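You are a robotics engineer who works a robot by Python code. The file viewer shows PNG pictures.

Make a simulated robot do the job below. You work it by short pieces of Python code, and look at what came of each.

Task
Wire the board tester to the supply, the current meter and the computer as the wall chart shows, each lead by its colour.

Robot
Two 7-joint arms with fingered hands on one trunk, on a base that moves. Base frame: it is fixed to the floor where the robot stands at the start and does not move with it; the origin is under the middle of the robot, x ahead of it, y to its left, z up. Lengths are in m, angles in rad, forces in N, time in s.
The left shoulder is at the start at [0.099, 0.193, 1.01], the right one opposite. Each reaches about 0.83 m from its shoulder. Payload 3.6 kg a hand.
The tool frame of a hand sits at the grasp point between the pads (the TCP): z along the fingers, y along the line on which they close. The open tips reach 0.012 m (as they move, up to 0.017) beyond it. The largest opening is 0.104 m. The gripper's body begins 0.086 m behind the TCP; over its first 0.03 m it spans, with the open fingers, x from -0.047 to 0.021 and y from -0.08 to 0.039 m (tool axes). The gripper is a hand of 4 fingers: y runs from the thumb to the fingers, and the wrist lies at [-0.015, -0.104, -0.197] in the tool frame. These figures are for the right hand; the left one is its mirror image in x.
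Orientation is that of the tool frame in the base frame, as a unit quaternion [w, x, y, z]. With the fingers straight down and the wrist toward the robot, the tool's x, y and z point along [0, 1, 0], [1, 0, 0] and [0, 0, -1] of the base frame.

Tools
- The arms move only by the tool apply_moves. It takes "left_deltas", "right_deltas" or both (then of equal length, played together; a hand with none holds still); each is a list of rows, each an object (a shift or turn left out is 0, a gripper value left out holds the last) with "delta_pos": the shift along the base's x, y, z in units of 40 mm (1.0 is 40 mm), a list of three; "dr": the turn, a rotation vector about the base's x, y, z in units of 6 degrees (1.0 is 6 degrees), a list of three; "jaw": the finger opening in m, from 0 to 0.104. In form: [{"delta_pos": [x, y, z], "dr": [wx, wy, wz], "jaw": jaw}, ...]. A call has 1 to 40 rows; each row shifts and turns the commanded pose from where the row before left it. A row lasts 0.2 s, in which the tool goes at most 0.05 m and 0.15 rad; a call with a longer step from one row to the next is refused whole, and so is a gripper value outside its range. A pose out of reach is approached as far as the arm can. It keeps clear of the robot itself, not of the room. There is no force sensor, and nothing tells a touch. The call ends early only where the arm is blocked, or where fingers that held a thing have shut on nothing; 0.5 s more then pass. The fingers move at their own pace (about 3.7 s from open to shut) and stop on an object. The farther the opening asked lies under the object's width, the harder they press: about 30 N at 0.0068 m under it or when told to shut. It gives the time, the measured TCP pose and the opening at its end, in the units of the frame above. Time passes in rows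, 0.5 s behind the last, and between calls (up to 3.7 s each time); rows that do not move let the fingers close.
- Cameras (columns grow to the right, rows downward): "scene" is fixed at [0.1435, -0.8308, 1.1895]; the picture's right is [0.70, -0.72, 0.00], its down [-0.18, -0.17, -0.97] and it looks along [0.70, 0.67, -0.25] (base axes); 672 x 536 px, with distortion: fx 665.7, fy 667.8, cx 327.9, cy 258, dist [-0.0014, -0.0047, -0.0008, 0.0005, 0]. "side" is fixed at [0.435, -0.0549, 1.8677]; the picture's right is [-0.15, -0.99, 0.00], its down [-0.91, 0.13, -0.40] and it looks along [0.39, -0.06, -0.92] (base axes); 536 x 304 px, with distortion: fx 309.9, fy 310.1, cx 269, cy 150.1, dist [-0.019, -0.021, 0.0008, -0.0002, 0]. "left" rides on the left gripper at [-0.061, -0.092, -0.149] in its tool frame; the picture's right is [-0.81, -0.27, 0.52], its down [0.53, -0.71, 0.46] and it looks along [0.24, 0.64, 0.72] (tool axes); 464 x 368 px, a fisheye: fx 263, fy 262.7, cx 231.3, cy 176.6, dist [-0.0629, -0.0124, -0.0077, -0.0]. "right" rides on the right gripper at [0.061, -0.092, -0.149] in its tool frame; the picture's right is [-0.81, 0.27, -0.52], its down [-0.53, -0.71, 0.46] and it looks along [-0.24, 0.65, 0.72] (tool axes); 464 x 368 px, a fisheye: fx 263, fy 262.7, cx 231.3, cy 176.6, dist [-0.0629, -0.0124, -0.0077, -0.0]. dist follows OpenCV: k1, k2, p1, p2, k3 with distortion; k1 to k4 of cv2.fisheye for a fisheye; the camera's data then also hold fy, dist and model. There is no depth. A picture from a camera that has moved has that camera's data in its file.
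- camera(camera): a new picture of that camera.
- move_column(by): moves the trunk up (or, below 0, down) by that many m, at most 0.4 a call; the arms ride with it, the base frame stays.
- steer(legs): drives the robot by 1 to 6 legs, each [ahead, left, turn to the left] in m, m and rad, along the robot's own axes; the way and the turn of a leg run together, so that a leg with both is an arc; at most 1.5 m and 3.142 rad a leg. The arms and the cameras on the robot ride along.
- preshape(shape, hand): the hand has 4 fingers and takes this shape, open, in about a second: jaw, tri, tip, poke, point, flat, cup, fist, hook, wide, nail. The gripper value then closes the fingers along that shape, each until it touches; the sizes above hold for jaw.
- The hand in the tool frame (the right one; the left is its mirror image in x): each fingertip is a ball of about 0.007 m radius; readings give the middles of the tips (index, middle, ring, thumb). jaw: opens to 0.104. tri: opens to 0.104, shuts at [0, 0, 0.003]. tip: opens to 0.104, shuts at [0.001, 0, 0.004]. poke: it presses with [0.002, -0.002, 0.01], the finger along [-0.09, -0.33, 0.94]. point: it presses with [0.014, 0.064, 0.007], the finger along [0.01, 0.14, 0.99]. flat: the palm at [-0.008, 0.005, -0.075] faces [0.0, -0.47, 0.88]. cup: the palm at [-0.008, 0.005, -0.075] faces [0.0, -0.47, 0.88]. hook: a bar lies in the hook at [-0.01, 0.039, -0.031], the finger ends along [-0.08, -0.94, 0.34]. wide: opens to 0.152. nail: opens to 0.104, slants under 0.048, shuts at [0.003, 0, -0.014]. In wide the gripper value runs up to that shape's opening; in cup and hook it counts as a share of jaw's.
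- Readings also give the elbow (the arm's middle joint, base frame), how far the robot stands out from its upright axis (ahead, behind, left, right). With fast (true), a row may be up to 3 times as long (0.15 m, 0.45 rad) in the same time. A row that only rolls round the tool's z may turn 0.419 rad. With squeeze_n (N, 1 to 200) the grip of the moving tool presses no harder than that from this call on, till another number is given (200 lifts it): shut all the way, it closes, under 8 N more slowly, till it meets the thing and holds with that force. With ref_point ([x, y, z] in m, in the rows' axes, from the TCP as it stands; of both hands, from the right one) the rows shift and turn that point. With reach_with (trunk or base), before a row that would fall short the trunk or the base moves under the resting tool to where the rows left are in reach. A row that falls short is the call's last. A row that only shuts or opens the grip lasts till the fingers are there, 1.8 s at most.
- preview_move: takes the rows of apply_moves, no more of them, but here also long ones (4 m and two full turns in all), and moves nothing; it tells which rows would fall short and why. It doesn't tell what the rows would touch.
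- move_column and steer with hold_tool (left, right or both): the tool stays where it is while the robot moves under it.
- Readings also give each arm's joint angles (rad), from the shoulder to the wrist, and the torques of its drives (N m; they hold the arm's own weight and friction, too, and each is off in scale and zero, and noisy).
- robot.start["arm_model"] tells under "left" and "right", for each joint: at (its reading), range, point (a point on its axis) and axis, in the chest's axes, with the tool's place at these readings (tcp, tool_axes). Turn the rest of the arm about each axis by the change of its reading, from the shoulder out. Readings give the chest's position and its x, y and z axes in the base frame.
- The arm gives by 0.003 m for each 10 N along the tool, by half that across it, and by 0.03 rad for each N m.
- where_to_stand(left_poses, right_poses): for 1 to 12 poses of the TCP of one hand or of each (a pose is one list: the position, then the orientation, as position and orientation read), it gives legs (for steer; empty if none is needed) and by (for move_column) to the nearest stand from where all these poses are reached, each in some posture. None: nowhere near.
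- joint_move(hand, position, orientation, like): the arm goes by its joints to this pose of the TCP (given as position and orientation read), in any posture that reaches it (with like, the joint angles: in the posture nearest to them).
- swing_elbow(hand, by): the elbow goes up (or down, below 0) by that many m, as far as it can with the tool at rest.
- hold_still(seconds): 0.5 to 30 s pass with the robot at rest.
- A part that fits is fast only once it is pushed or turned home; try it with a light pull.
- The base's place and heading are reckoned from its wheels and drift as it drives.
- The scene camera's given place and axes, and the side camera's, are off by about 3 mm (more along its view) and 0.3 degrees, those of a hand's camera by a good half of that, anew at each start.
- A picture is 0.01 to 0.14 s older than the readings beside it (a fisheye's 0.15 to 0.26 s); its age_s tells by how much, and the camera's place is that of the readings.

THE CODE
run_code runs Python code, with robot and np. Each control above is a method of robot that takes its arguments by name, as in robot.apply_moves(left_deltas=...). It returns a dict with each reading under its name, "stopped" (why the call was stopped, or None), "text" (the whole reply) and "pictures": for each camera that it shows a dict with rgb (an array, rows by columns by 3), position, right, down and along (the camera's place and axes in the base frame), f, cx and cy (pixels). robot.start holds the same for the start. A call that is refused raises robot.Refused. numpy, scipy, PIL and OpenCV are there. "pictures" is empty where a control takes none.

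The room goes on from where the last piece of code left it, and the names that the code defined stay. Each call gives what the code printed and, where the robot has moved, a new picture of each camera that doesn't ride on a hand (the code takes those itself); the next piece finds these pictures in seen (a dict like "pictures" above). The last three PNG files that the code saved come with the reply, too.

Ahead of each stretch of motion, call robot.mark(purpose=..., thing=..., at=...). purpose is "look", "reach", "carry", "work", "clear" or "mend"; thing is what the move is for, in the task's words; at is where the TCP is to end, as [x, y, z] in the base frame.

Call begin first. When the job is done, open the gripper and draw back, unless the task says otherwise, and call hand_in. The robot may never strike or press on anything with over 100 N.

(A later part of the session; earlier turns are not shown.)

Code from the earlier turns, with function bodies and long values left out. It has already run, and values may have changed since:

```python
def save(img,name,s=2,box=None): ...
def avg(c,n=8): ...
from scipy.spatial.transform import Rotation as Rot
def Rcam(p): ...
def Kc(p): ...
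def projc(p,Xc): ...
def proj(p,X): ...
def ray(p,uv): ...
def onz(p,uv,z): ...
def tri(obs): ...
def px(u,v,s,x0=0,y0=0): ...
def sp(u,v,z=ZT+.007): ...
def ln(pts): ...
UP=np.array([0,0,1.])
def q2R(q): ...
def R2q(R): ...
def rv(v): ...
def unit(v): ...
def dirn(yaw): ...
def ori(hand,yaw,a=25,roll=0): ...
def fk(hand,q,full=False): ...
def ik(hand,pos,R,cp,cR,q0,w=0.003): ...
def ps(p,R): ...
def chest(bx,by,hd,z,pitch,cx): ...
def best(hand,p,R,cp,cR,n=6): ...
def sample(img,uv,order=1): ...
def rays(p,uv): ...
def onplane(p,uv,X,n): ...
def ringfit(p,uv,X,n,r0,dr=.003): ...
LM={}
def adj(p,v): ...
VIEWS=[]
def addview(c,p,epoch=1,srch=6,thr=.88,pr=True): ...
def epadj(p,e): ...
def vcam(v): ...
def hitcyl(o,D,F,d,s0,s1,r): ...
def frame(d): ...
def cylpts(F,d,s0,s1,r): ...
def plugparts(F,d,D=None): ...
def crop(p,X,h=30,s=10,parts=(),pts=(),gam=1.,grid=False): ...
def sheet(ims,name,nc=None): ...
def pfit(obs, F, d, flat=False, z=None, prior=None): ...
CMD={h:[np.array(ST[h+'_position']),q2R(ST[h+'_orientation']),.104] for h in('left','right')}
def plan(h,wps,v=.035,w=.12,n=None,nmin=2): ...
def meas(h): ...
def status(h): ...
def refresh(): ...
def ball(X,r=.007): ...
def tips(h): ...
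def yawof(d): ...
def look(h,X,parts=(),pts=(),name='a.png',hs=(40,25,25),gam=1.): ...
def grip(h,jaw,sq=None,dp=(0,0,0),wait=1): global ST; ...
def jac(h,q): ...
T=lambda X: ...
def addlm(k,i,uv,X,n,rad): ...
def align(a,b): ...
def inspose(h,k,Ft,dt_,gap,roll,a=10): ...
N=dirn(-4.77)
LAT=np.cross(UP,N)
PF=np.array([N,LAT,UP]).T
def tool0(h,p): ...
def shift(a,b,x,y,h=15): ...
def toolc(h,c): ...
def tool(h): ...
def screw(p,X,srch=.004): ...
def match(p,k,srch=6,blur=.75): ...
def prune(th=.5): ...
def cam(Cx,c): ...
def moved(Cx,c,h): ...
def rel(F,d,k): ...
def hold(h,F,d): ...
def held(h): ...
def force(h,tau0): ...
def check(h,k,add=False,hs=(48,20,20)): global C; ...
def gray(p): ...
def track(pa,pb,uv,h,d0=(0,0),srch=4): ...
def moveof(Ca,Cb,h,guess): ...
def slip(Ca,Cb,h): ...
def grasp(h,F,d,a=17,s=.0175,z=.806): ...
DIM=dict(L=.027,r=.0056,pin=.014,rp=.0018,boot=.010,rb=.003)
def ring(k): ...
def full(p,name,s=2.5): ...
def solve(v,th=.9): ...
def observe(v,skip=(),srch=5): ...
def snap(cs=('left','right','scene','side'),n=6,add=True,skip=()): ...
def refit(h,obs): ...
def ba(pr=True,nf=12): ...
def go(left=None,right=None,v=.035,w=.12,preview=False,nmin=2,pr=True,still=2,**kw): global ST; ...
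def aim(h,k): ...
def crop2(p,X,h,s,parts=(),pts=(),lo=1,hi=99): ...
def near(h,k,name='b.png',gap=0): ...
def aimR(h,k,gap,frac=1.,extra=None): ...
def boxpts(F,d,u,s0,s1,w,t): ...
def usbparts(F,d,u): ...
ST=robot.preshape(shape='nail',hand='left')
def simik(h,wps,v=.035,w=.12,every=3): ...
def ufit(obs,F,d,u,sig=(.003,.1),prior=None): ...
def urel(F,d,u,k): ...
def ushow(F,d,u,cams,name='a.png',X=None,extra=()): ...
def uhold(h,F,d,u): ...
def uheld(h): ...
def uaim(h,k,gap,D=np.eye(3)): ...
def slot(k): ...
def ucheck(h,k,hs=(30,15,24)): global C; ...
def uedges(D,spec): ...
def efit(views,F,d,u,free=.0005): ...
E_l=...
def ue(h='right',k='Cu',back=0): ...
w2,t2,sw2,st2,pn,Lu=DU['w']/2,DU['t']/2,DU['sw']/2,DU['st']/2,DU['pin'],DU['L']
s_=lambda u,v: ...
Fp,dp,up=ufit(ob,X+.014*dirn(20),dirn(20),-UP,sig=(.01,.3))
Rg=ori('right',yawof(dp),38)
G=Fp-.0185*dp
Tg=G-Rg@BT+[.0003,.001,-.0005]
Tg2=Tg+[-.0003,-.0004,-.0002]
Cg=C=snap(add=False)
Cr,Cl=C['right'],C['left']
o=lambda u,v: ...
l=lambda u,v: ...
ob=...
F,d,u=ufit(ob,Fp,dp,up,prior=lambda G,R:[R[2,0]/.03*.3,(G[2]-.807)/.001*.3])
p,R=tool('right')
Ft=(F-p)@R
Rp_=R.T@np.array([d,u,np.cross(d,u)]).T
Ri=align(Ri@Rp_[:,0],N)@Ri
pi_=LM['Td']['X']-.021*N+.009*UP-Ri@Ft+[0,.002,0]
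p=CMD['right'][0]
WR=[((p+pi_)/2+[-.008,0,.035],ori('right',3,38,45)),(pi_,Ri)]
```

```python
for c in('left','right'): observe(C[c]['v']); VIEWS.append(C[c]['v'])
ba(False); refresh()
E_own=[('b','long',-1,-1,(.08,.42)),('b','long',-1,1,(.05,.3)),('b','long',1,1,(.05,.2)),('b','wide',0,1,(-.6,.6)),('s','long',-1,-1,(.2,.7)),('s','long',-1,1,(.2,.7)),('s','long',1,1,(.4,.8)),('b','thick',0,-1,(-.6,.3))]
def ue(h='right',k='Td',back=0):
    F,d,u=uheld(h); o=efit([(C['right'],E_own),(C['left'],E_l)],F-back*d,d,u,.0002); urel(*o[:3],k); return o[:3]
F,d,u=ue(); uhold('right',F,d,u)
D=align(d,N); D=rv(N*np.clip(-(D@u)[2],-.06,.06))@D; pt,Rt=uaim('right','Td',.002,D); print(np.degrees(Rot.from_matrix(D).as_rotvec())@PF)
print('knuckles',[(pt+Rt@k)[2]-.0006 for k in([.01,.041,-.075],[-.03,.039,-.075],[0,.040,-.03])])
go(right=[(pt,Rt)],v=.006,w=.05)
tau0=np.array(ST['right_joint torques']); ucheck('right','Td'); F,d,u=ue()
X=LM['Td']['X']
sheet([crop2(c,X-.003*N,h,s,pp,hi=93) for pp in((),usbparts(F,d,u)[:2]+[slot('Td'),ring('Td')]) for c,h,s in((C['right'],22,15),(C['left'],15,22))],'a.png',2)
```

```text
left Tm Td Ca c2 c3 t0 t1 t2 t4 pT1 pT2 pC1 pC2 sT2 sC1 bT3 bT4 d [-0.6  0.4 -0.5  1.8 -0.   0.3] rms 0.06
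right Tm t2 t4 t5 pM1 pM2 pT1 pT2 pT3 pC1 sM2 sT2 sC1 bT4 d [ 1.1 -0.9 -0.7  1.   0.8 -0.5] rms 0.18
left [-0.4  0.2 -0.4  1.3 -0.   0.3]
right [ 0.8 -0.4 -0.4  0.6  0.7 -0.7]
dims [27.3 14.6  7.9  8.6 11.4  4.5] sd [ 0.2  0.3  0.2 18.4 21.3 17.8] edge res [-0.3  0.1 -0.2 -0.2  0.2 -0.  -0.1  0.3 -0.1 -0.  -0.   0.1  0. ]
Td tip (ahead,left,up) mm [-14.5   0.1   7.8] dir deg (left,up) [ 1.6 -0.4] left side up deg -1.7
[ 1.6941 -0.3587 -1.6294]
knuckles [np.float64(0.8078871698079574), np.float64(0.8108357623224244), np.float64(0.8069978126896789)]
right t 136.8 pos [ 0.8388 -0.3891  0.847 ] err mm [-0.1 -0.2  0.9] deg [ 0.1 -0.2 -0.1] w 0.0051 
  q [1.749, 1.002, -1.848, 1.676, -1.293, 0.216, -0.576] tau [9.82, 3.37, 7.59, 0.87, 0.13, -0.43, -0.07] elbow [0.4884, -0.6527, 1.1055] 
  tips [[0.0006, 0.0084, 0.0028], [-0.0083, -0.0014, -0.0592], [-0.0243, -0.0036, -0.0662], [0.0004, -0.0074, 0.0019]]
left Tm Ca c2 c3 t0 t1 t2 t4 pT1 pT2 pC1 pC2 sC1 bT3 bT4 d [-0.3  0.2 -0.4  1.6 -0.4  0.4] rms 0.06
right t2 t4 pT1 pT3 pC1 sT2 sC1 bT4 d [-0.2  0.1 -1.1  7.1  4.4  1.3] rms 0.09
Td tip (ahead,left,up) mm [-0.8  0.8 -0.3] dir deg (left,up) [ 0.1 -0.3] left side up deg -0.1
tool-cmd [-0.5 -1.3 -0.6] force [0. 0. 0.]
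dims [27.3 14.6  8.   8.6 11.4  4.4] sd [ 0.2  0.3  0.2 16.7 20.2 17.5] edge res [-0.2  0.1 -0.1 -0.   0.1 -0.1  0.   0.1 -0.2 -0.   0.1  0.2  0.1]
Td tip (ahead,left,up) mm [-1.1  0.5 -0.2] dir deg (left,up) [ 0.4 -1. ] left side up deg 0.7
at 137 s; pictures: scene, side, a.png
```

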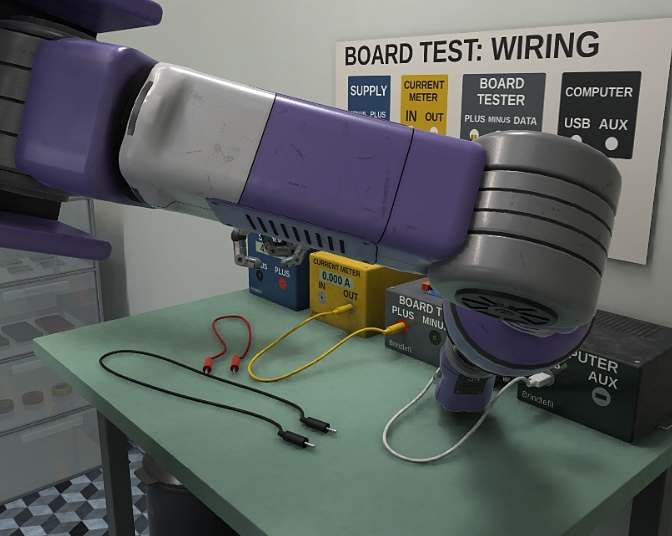

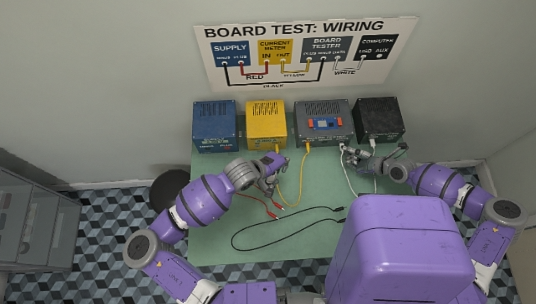

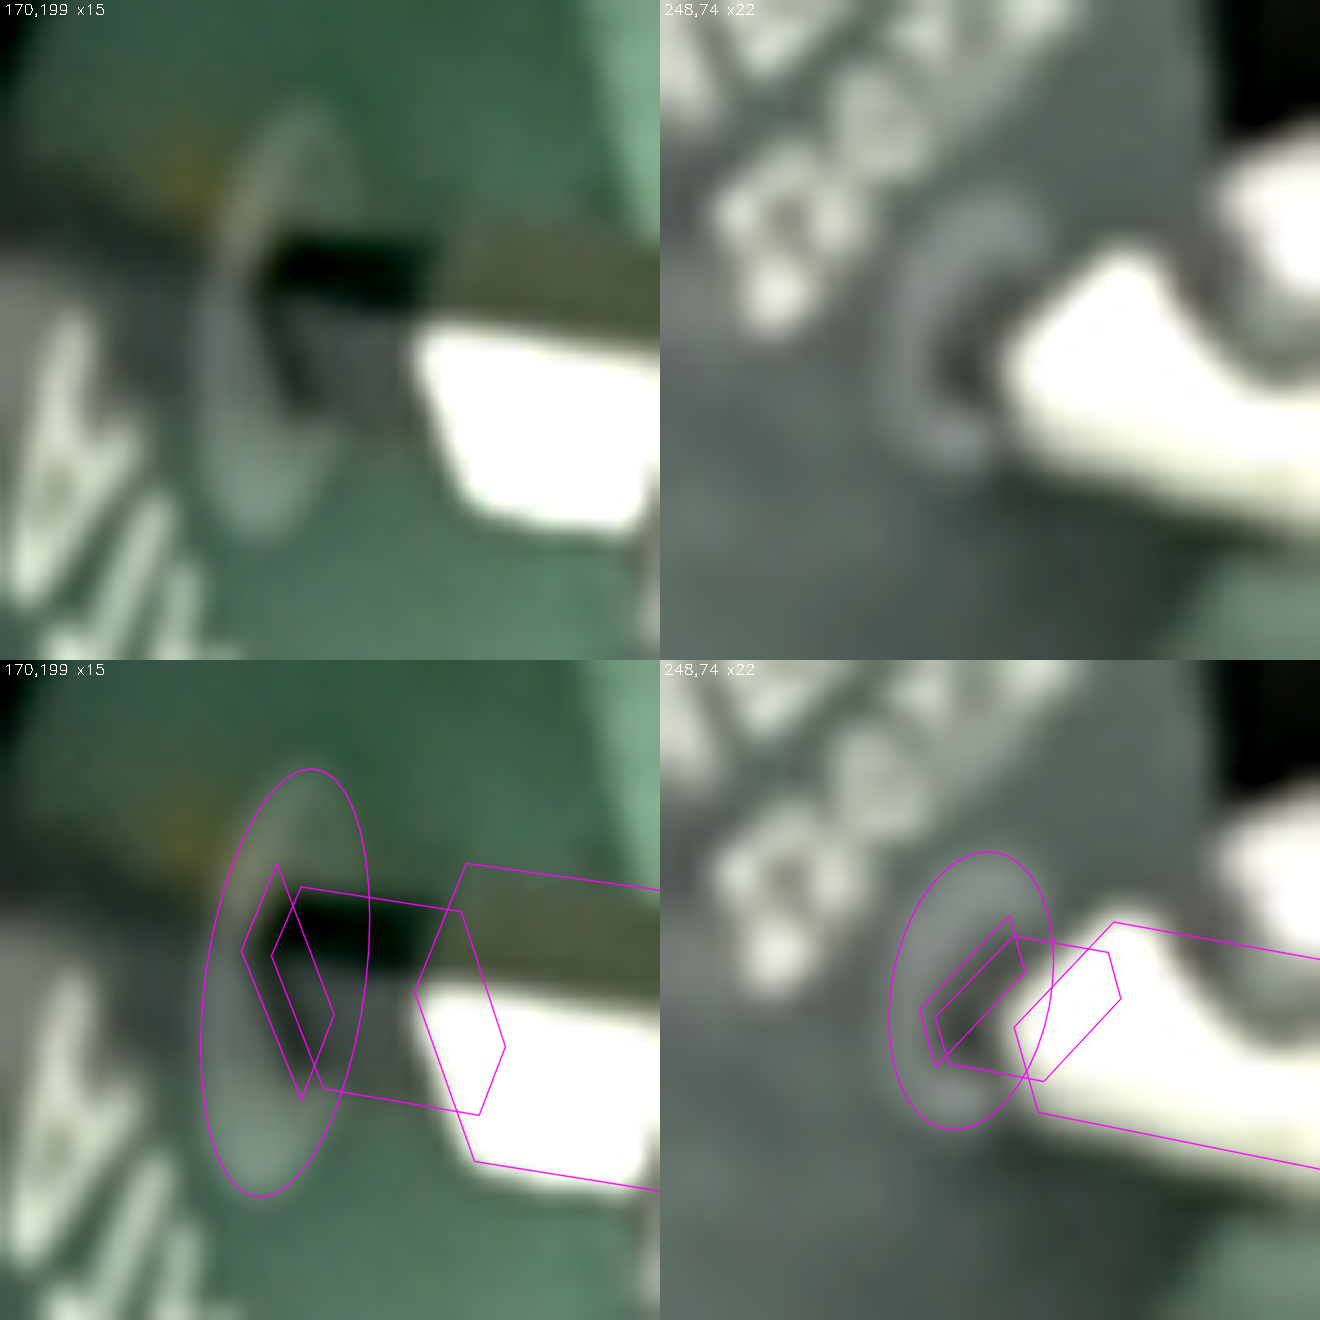

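```python
uhold('right',F,d,u); T0,_=uaim('right','Td',0); T0=T0+PF@[0,-.0002,0]
robot.mark(purpose='work',thing='white lead',at=(T0+.009*N).tolist())
go(right=[(T0-.0007*N,),(T0+.0055*N,)],v=.003)
ucheck('right','Td'); F,d,u=ue(back=.001)
```

```text
right t 138.5 pos [ 0.8425 -0.3912  0.8462] err mm [-2.9 -1.  -0.2] deg [0.2 0.  0.2] w 0.0051 
  q [1.73, 0.998, -1.812, 1.655, -1.257, 0.243, -0.621] tau [12.1, 3.51, 9.83, -0.18, 0.07, -1.2, 0.14] elbow [0.487, -0.6509, 1.1044] 
  tips [[0.0006, 0.0084, 0.0028], [-0.0083, -0.0014, -0.0592], [-0.0243, -0.0036, -0.0662], [0.0004, -0.0074, 0.0019]]
left Tm Ca c2 c3 t0 t1 t2 t4 pT1 pT2 pC1 pC2 sT2 sC1 bT3 bT4 d [ 0.2 -0.1 -0.4  0.   0.8 -0.4] rms 0.06
right t2 t4 pT1 pT3 pC1 sT2 sC1 bT4 d [-0.2 -0.6 -0.3  0.7  2.7  0.2] rms 0.11
Td tip (ahead,left,up) mm [ 2.2 -1.   0.4] dir deg (left,up) [ 0.6 -0.9] left side up deg 1.0
tool-cmd [-3.8 -2.2 -0.2] force [-4.6 -0.  -0.7]
dims [27.3 14.6  8.   8.6 11.4  4.4] sd [ 0.2  0.3  0.2 16.5 19.5 18.2] edge res [-0.1  0.1 -0.1 -0.   0.1 -0.1  0.1 -0.  -0.1 -0.1  0.1 -0.   0.1]
Td tip (ahead,left,up) mm [ 1.6  0.2 -0.2] dir deg (left,up) [ 1.6 -1.4] left side up deg 1.3
at 139 s; pictures: scene, side, a.png
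```

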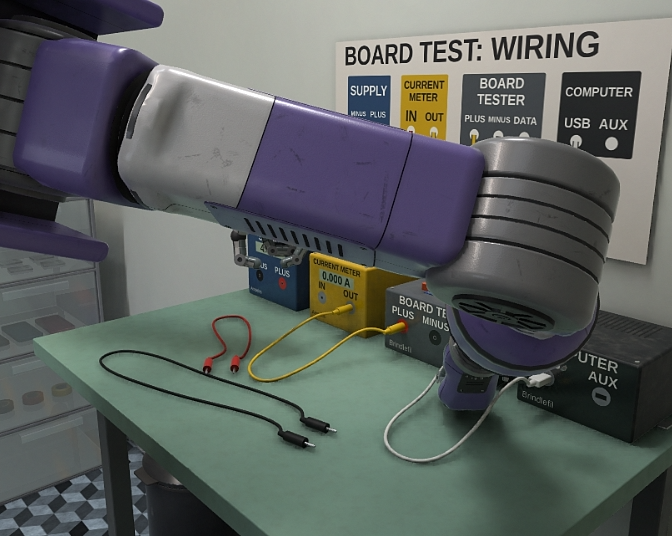

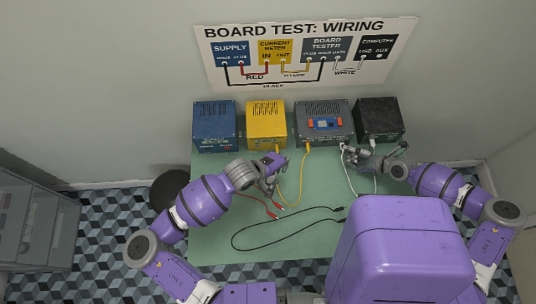

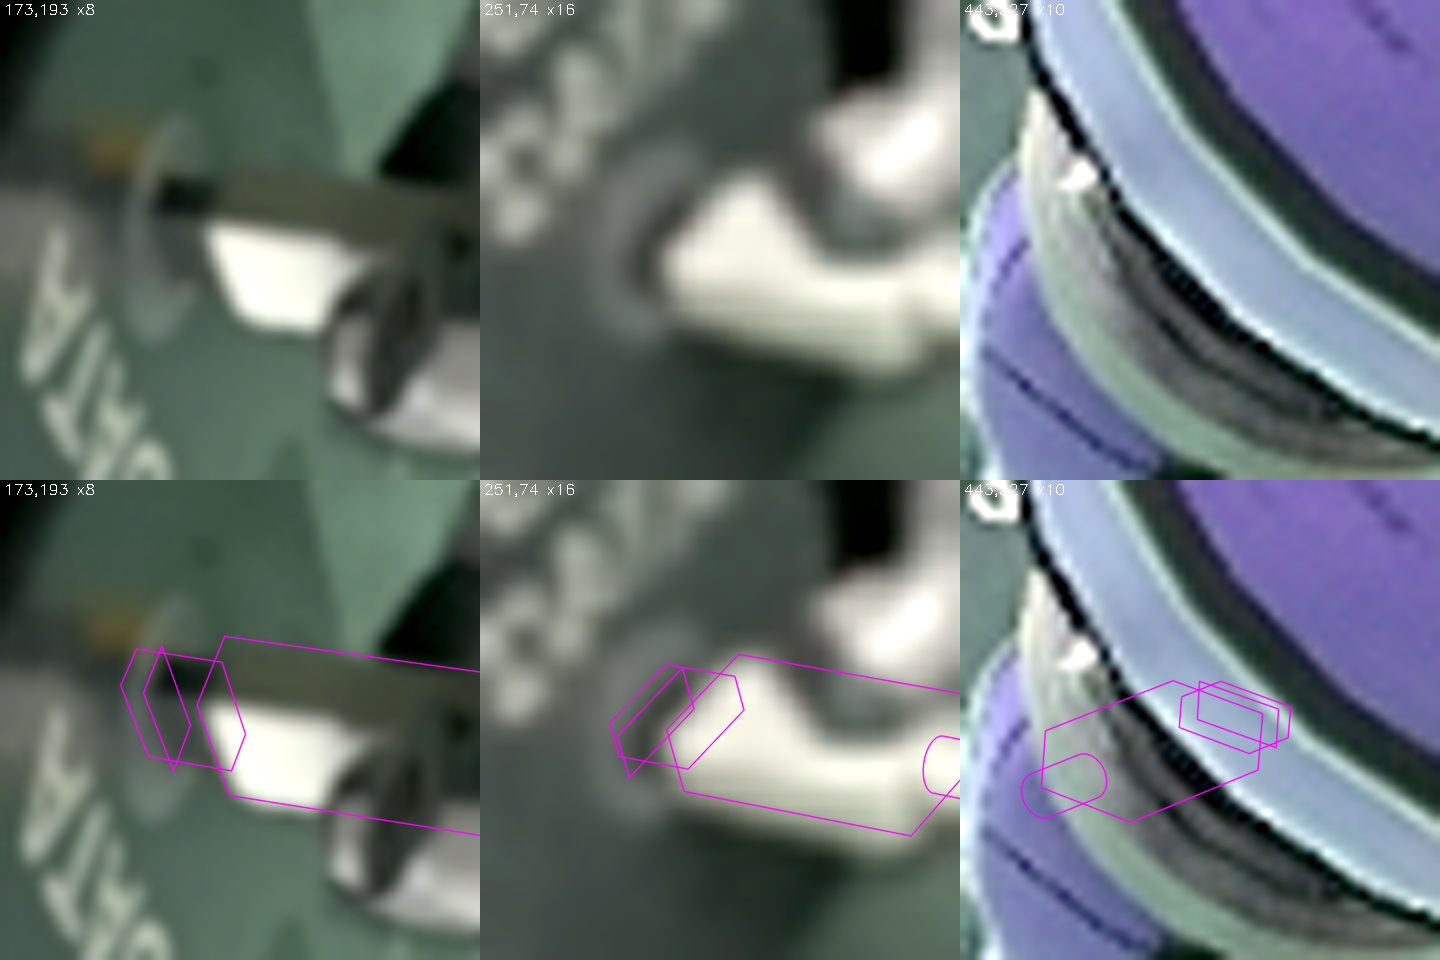

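```python
uhold('right',F,d,u)
go(right=[(T0+.0185*N+.0014*LAT,)],v=.003,still=1)
E_own=E_own[:4]+E_own[7:]
ucheck('right','Td'); F,d,u=ue(back=.001)
```

```text
right t 140.6 pos [ 0.8512 -0.3901  0.8449] err mm [-7.2 -0.2 -1.5] deg [0.1 0.5 0.4] w 0.0054 
  q [1.705, 0.976, -1.77, 1.609, -1.216, 0.278, -0.667] tau [14.45, 1.46, 12.63, -1.15, -0.02, -2.28, 0.27] elbow [0.4917, -0.646, 1.0968] 
  tips [[0.0014, 0.0097, 0.0031], [-0.0083, -0.0014, -0.0592], [-0.0243, -0.0036, -0.0662], [-0.0028, -0.0072, 0.0023]]
left Tm Ca c2 c3 t0 t1 t2 t4 pT1 pT2 pC1 pC2 sT2 sC1 bT3 bT4 d [-0.2  0.4 -0.4 -0.4  1.1 -0.2] rms 0.07
right t2 t4 pT1 pT3 pC1 sT2 sC1 bT4 d [-0.1 -0.1  0.2 -1.2  0.6 -3.4] rms 0.10
Td tip (ahead,left,up) mm [ 9.8  0.9 -1.6] dir deg (left,up) [ 1.7 -1.6] left side up deg 1.3
tool-cmd [-8.5 -2.9 -1.5] force [-13.5  -3.8   0.7]
dims [27.3 14.6  7.9  8.6 11.4  4.4] sd [ 0.2  0.3  0.2 19.1 31.4 18. ] edge res [-0.3  0.1 -0.  -0.1  0.1 -0.1  0.   0.   0.1 -0. ]
Td tip (ahead,left,up) mm [ 8.2  0.8 -0.6] dir deg (left,up) [1.7 0.4] left side up deg 1.3
at 141 s; pictures: scene, side, a.png
```

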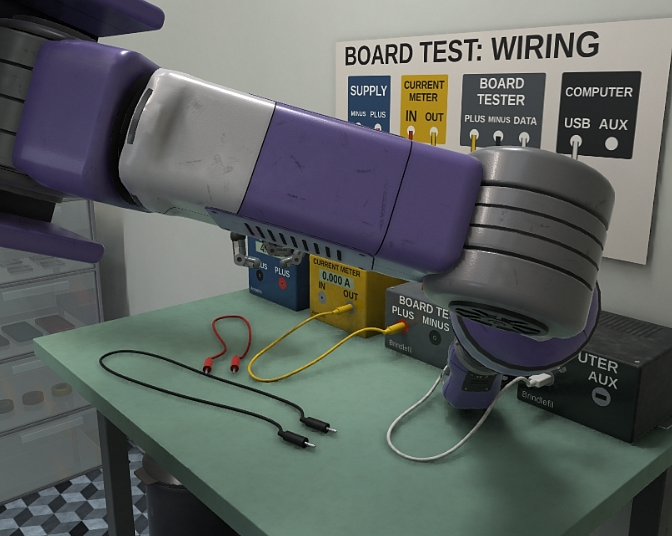

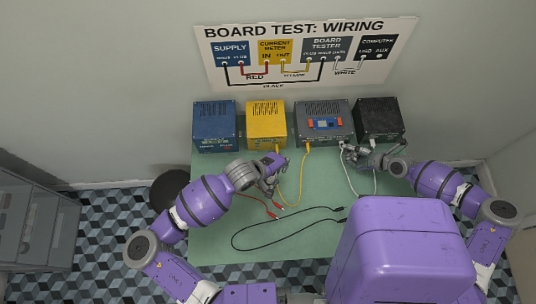

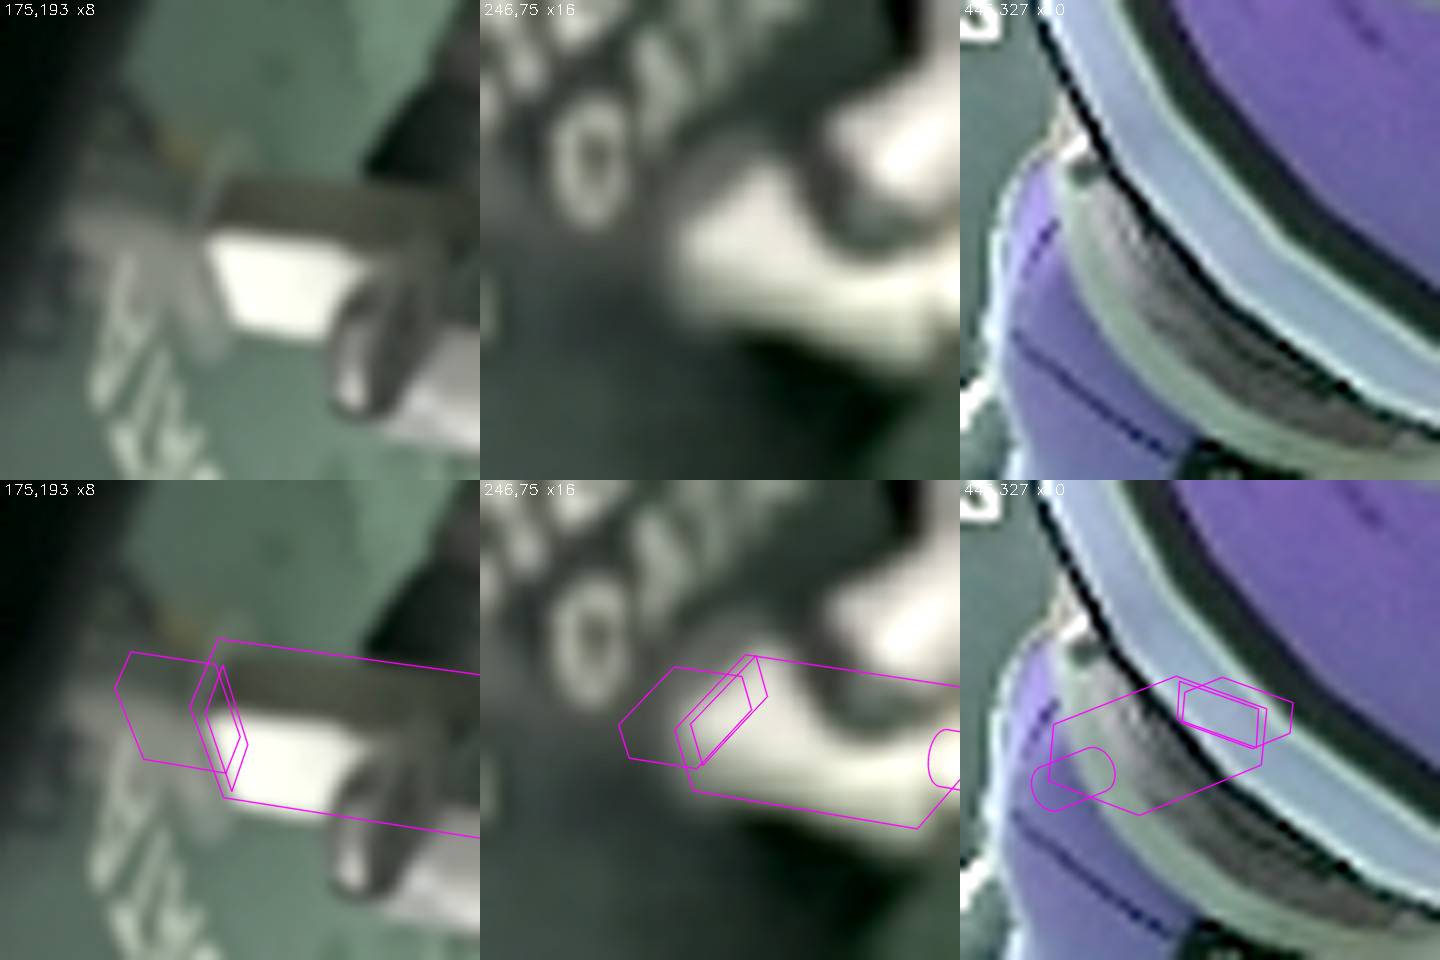

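```python
uhold('right',F,d,u)
go(right=[(T0+.0063*N+.0004*LAT,)],v=.005,still=1)
ucheck('right','Td'); F,d,u=ue(back=-.0015)
Cl,Cs=C['left'],C['scene']
Xr=np.array([.665,-.11,.805]); Xk=np.array([.62,-.335,.805])
sheet([crop(Cl,Xr,50,7),crop(Cs,Xr,35,10),crop(Cl,Xk,35,10),crop(Cs,Xk,35,10)],'b.png',2)
```

```text
right t 141.8 pos [ 0.8493 -0.3896  0.8466] err mm [3.1 0.3 0.2] deg [ 0.  -0.  -0.1] w 0.0049 
  q [1.73, 0.988, -1.808, 1.642, -1.264, 0.244, -0.611] tau [10.81, 2.65, 7.8, 1.91, 0.03, -0.41, -0.21] elbow [0.4907, -0.6511, 1.0992] 
  tips [[0.0018, 0.0101, 0.0046], [-0.0083, -0.0014, -0.0592], [-0.0243, -0.0036, -0.0662], [-0.0002, -0.0072, 0.0019]]
left Tm Ca c2 c3 t0 t1 t2 t4 pT1 pT2 pC1 pC2 sT2 sC1 bT3 bT4 d [ 0.3  0.6  0.  -1.   0.3  1.4] rms 0.07
right t2 t4 pM2 pT1 pT3 pC1 sT2 sC1 bT4 d [ 0.5 -0.8 -0.5 -0.5  0.2  0.7] rms 0.10
Td tip (ahead,left,up) mm [6.3 0.7 1. ] dir deg (left,up) [1.2 0.7] left side up deg 1.3
tool-cmd [ 1.7 -1.9 -0.1] force [ 2.2 -0.7 -2.2]
dims [27.3 14.6  7.9  8.6 11.4  4.4] sd [ 0.2  0.3  0.2 18.9 30.9 18.3] edge res [-0.3  0.   0.  -0.1  0.1 -0.1 -0.  -0.   0.1  0. ]
Td tip (ahead,left,up) mm [8. 1. 0.] dir deg (left,up) [2.3 1. ] left side up deg 0.7
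at 142 s; pictures: scene, side, a.png, b.png
```

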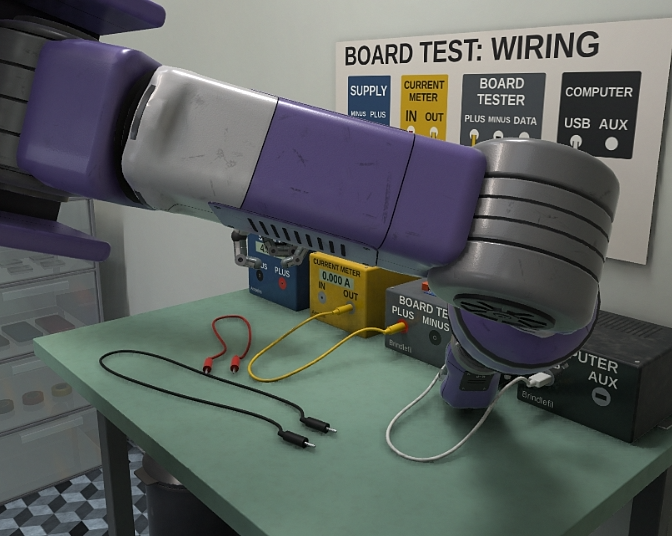

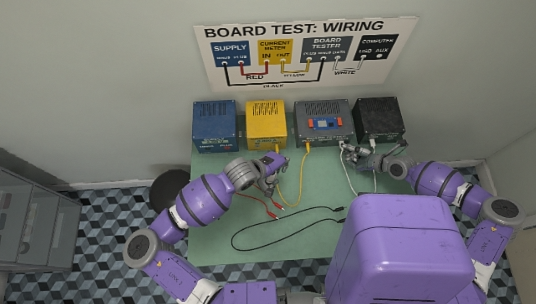

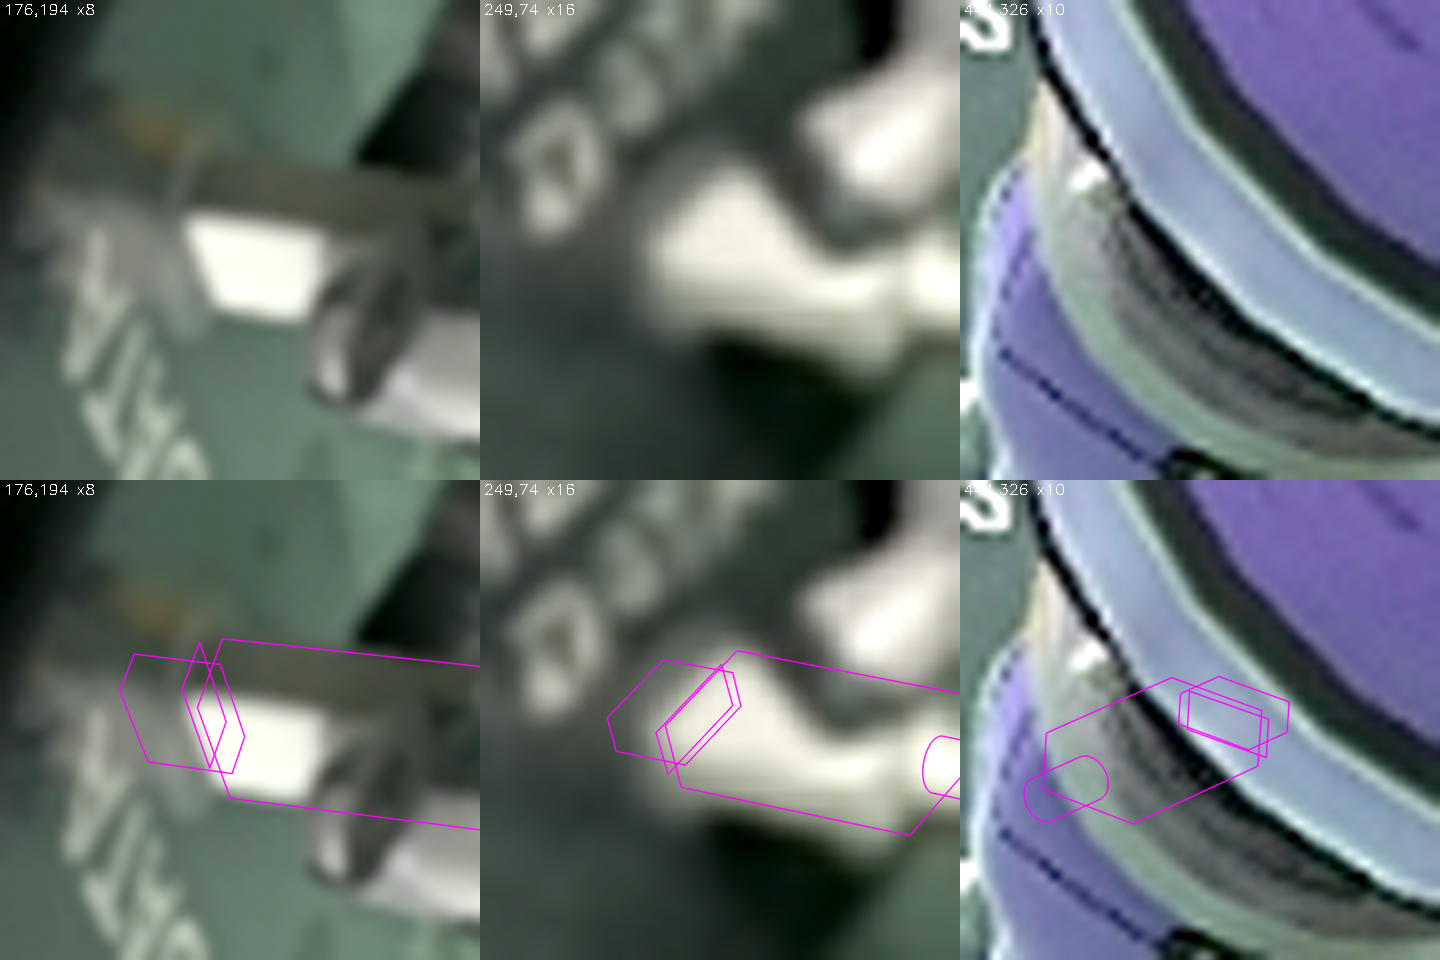

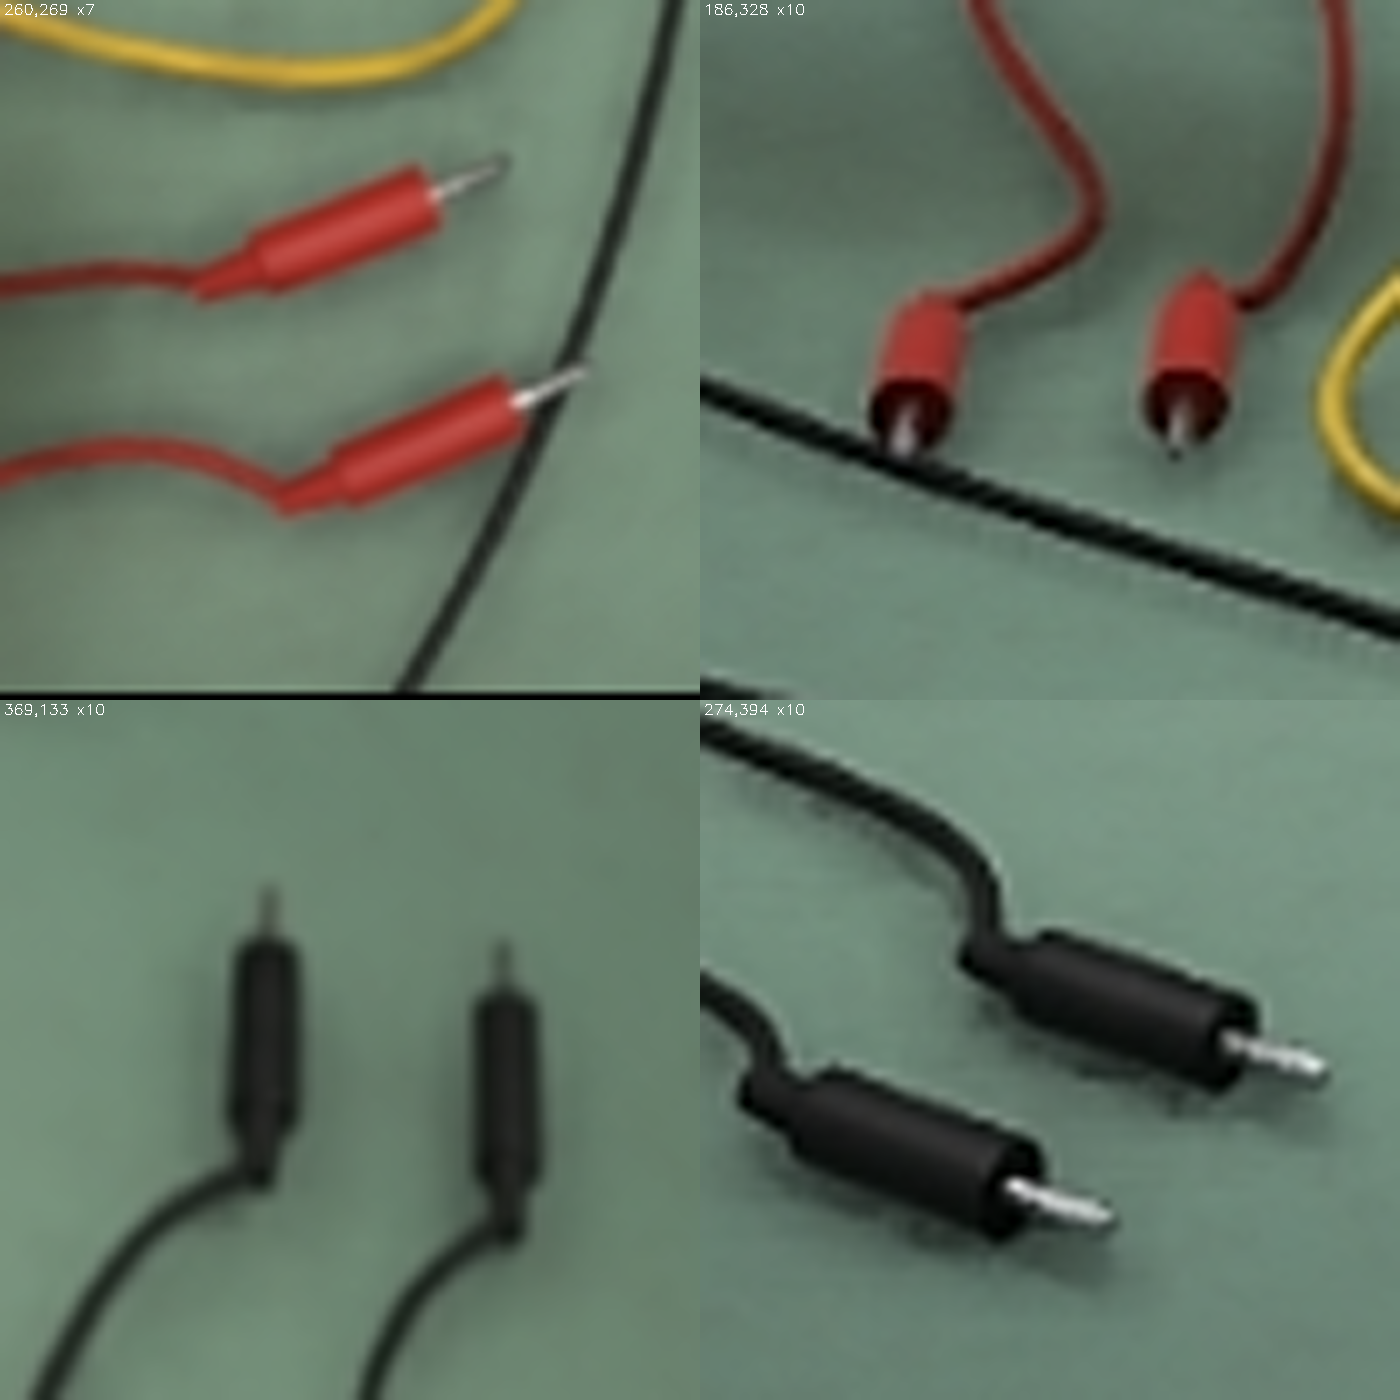

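```python
l=lambda u,v:px(u,v,7,260,269); s_=lambda u,v:px(u-700,v,10,186,328)
DIM.update(L=.0275,r=.0057)
r1=pfit([(Cl,l(510,160),.014),(Cl,l(430,196),0),(Cl,l(256,268),-.0275),(Cl,l(196,293),-.0375),(Cs,s_(1187,406),0),(Cs,s_(1175,450),.014)],Xr,dirn(-131),True)
r2=pfit([(Cl,l(590,369),.014),(Cl,l(513,403),0),(Cl,l(342,478),-.0275),(Cl,l(280,503),-.0375),(Cs,s_(911,415),0)],Xr,dirn(-131),True)
l=lambda u,v:px(u,v-700,10,369,133); s_=lambda u,v:px(u-700,v-700,10,274,394)
k1=pfit([(Cl,l(270,886),.014),(Cl,l(258,1183),-.0375),(Cl,l(265,1040),None),(Cs,s_(1235,1043),0),(Cs,s_(1326,1073),.014),(Cs,s_(968,955),-.0375)],Xk,dirn(-84),True)
k2=pfit([(Cl,l(503,940),.014),(Cl,l(510,1240),-.0375),(Cl,l(507,1090),None),(Cs,s_(1015,1190),0),(Cs,s_(1113,1222),.014),(Cs,s_(748,1093),-.0375)],Xk,dirn(-84),True)
yv=np.cross(UP,r1[1]); g1=r1[0]-.0175*r1[1]; g2=r2[0]-.016*r2[1]
for uv in((200,66),(300,75),(400,62),(500,500),(410,690)): X=onz(Cl,px(*uv,7,260,269),.802); print(X,(X-g1)@np.array([r1[1],yv]).T)
print((g2-g1)@yv, tool('left')[0]-CMD['left'][0])
p,R,_=CMD['right']; p=p+.002*N
OBS=([.815,-.34,.915],ori('right',135,15,0))
WR=[(p-.023*R[:,2]+[0,0,.002],rv(-N*np.radians(7))@R),(p-.035*R[:,2]+[0,0,.055],ori('right',0,33,65),.024),([.80,-.38,.93],ori('right',70,20,20)),OBS]
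Rs=ori('left',yawof(r2[1]),12,8); BI=np.array([0,.035,.004]); mid=g2+.0195*yv; mid[2]=.8115
WL=[(mid-Rs@BI+[0,0,.03],Rs,.055)]
simik('right',WR); simik('left',WL); go(WL,WR,preview=True)
```

```text
F [ 0.667  -0.1365  0.8045] yaw -131.6 pitch -0.0 res [-0.2 -0.3 -0.6  0.1  0.4 -0.1  0.2 -0.2 -0.6  0.1 -0.  -0.1 -0.   0.  -0.  -0.  -0.  -0. ]
F [ 0.638  -0.1112  0.8046] yaw -131.3 pitch -0.0 res [ 0.7 -0.8 -0.4  0.1 -0.3  0.  -0.4  0.  -0.8  0.2 -0.  -0.  -0.  -0.  -0.  -0. ]
F [ 0.6363 -0.3469  0.8051] yaw -80.9 pitch 0.0 res [-0.5  0.   0.2 -0.5 -0.2 -0.8 -0.   0.2  0.5  0.  -0.2  0.1  0.  -0.   0.   0.   0. ]
F [ 0.5964 -0.3522  0.805 ] yaw -80.8 pitch 0.0 res [-0.6 -0.1  0.  -0.6 -0.2 -0.5 -0.1 -0.   0.5 -0.2 -0.1  0.1 -0.  -0.   0.   0.   0. ]
[ 0.7106 -0.1419  0.802 ] [-0.0074  0.0362]
[ 0.6952 -0.1471  0.802 ] [0.0067 0.0281]
[ 0.6813 -0.1553  0.802 ] [0.0221 0.0232]
[ 0.6311 -0.0966  0.802 ] [ 0.0115 -0.0533]
[ 0.6262 -0.0626  0.802 ] [-0.0106 -0.0796]
-0.03853652517351544 [-0.0002  0.0003  0.0008]
0 [ 0.84 -0.39  0.85] [ 1.77  1.   -1.87  1.67 -1.34  0.23 -0.53] 0.0000 [ 0.49 -0.65  1.11] [ 0.7  -0.52  0.96]
3 [ 0.83 -0.41  0.86] [ 1.93  1.05 -1.95  1.79 -1.71  0.41 -0.22] 0.0000 [ 0.48 -0.66  1.14] [ 0.69 -0.52  1.01]
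6 [ 0.82 -0.42  0.91] [ 2.09  1.07 -1.94  1.84 -1.68  0.65 -0.44] 0.0000 [ 0.48 -0.66  1.17] [ 0.7  -0.51  1.07]
9 [ 0.82 -0.41  0.92] [ 2.14  1.05 -1.95  1.83 -1.64  0.75 -0.74] 0.0000 [ 0.48 -0.66  1.18] [ 0.71 -0.51  1.09]
12 [ 0.81 -0.4   0.92] [ 2.2   0.99 -1.95  1.8  -1.61  0.86 -1.1 ] 0.0000 [ 0.5  -0.65  1.19] [ 0.73 -0.49  1.11]
15 [ 0.8  -0.39  0.93] [ 2.24  0.93 -1.96  1.78 -1.62  0.93 -1.42] 0.0000 [ 0.51 -0.64  1.2 ] [ 0.74 -0.47  1.13]
18 [ 0.8  -0.38  0.93] [ 2.26  0.88 -1.97  1.8  -1.68  0.95 -1.64] 0.0000 [ 0.53 -0.63  1.21] [ 0.74 -0.45  1.13]
21 [ 0.8  -0.37  0.93] [ 2.27  0.87 -1.98  1.83 -1.76  0.89 -1.8 ] 0.0000 [ 0.53 -0.63  1.21] [ 0.73 -0.44  1.13]
24 [ 0.8  -0.36  0.93] [ 2.24  0.87 -1.97  1.81 -1.72  0.78 -2.12] 0.0000 [ 0.53 -0.63  1.2 ] [ 0.74 -0.44  1.13]
27 [ 0.81 -0.35  0.92] [ 2.16  0.85 -1.89  1.72 -1.5   0.7  -2.68] 0.0000 [ 0.53 -0.63  1.19] [ 0.75 -0.45  1.12]
30 [ 0.81 -0.34  0.92] [ 1.86  0.83 -1.49  1.7  -1.57  0.87 -3.  ] 0.0312 [ 0.54 -0.62  1.13] [ 0.76 -0.44  1.11]
31 [ 0.82 -0.34  0.92] [ 1.89  0.83 -1.55  1.72 -1.57  0.84 -3.  ] 0.0401 [ 0.54 -0.62  1.13] [ 0.76 -0.43  1.11]
0 [ 0.73 -0.14  0.92] [ 1.47  0.99 -1.08  2.12  1.25 -1.04  0.5 ] 0.0000 [0.55 0.23 1.08] [ 0.7  -0.02  1.11]
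3 [ 0.66 -0.1   0.87] [ 1.33  1.13 -1.15  2.3   1.1  -1.01  0.57] 0.0000 [0.51 0.25 1.08] [ 0.64 -0.    1.07]
5 [ 0.64 -0.09  0.85] [ 1.27  1.18 -1.18  2.35  1.03 -0.99  0.6 ] 0.0000 [0.49 0.26 1.08] [0.62 0.   1.05]
32 rows: right hand would fall short: row 30, 31 (row 30: joint 7 at its end (1 is at the shoulder); short by 0.003 m and 0.07 rad; another posture of the arm reaches the last pose; with reach_with the robot looks for a place from which the rows are in reach)
left fingertips at the last pose, as now bent (base frame): [[0.654, -0.102, 0.861], [0.651, -0.075, 0.895], [0.66, -0.061, 0.9], [0.623, -0.075, 0.866]]
right fingertips at the last pose, as now bent (base frame): [[0.821, -0.333, 0.912], [0.83, -0.359, 0.971], [0.842, -0.373, 0.973], [0.81, -0.346, 0.914]]
at 142 s; pictures: scene, side
```

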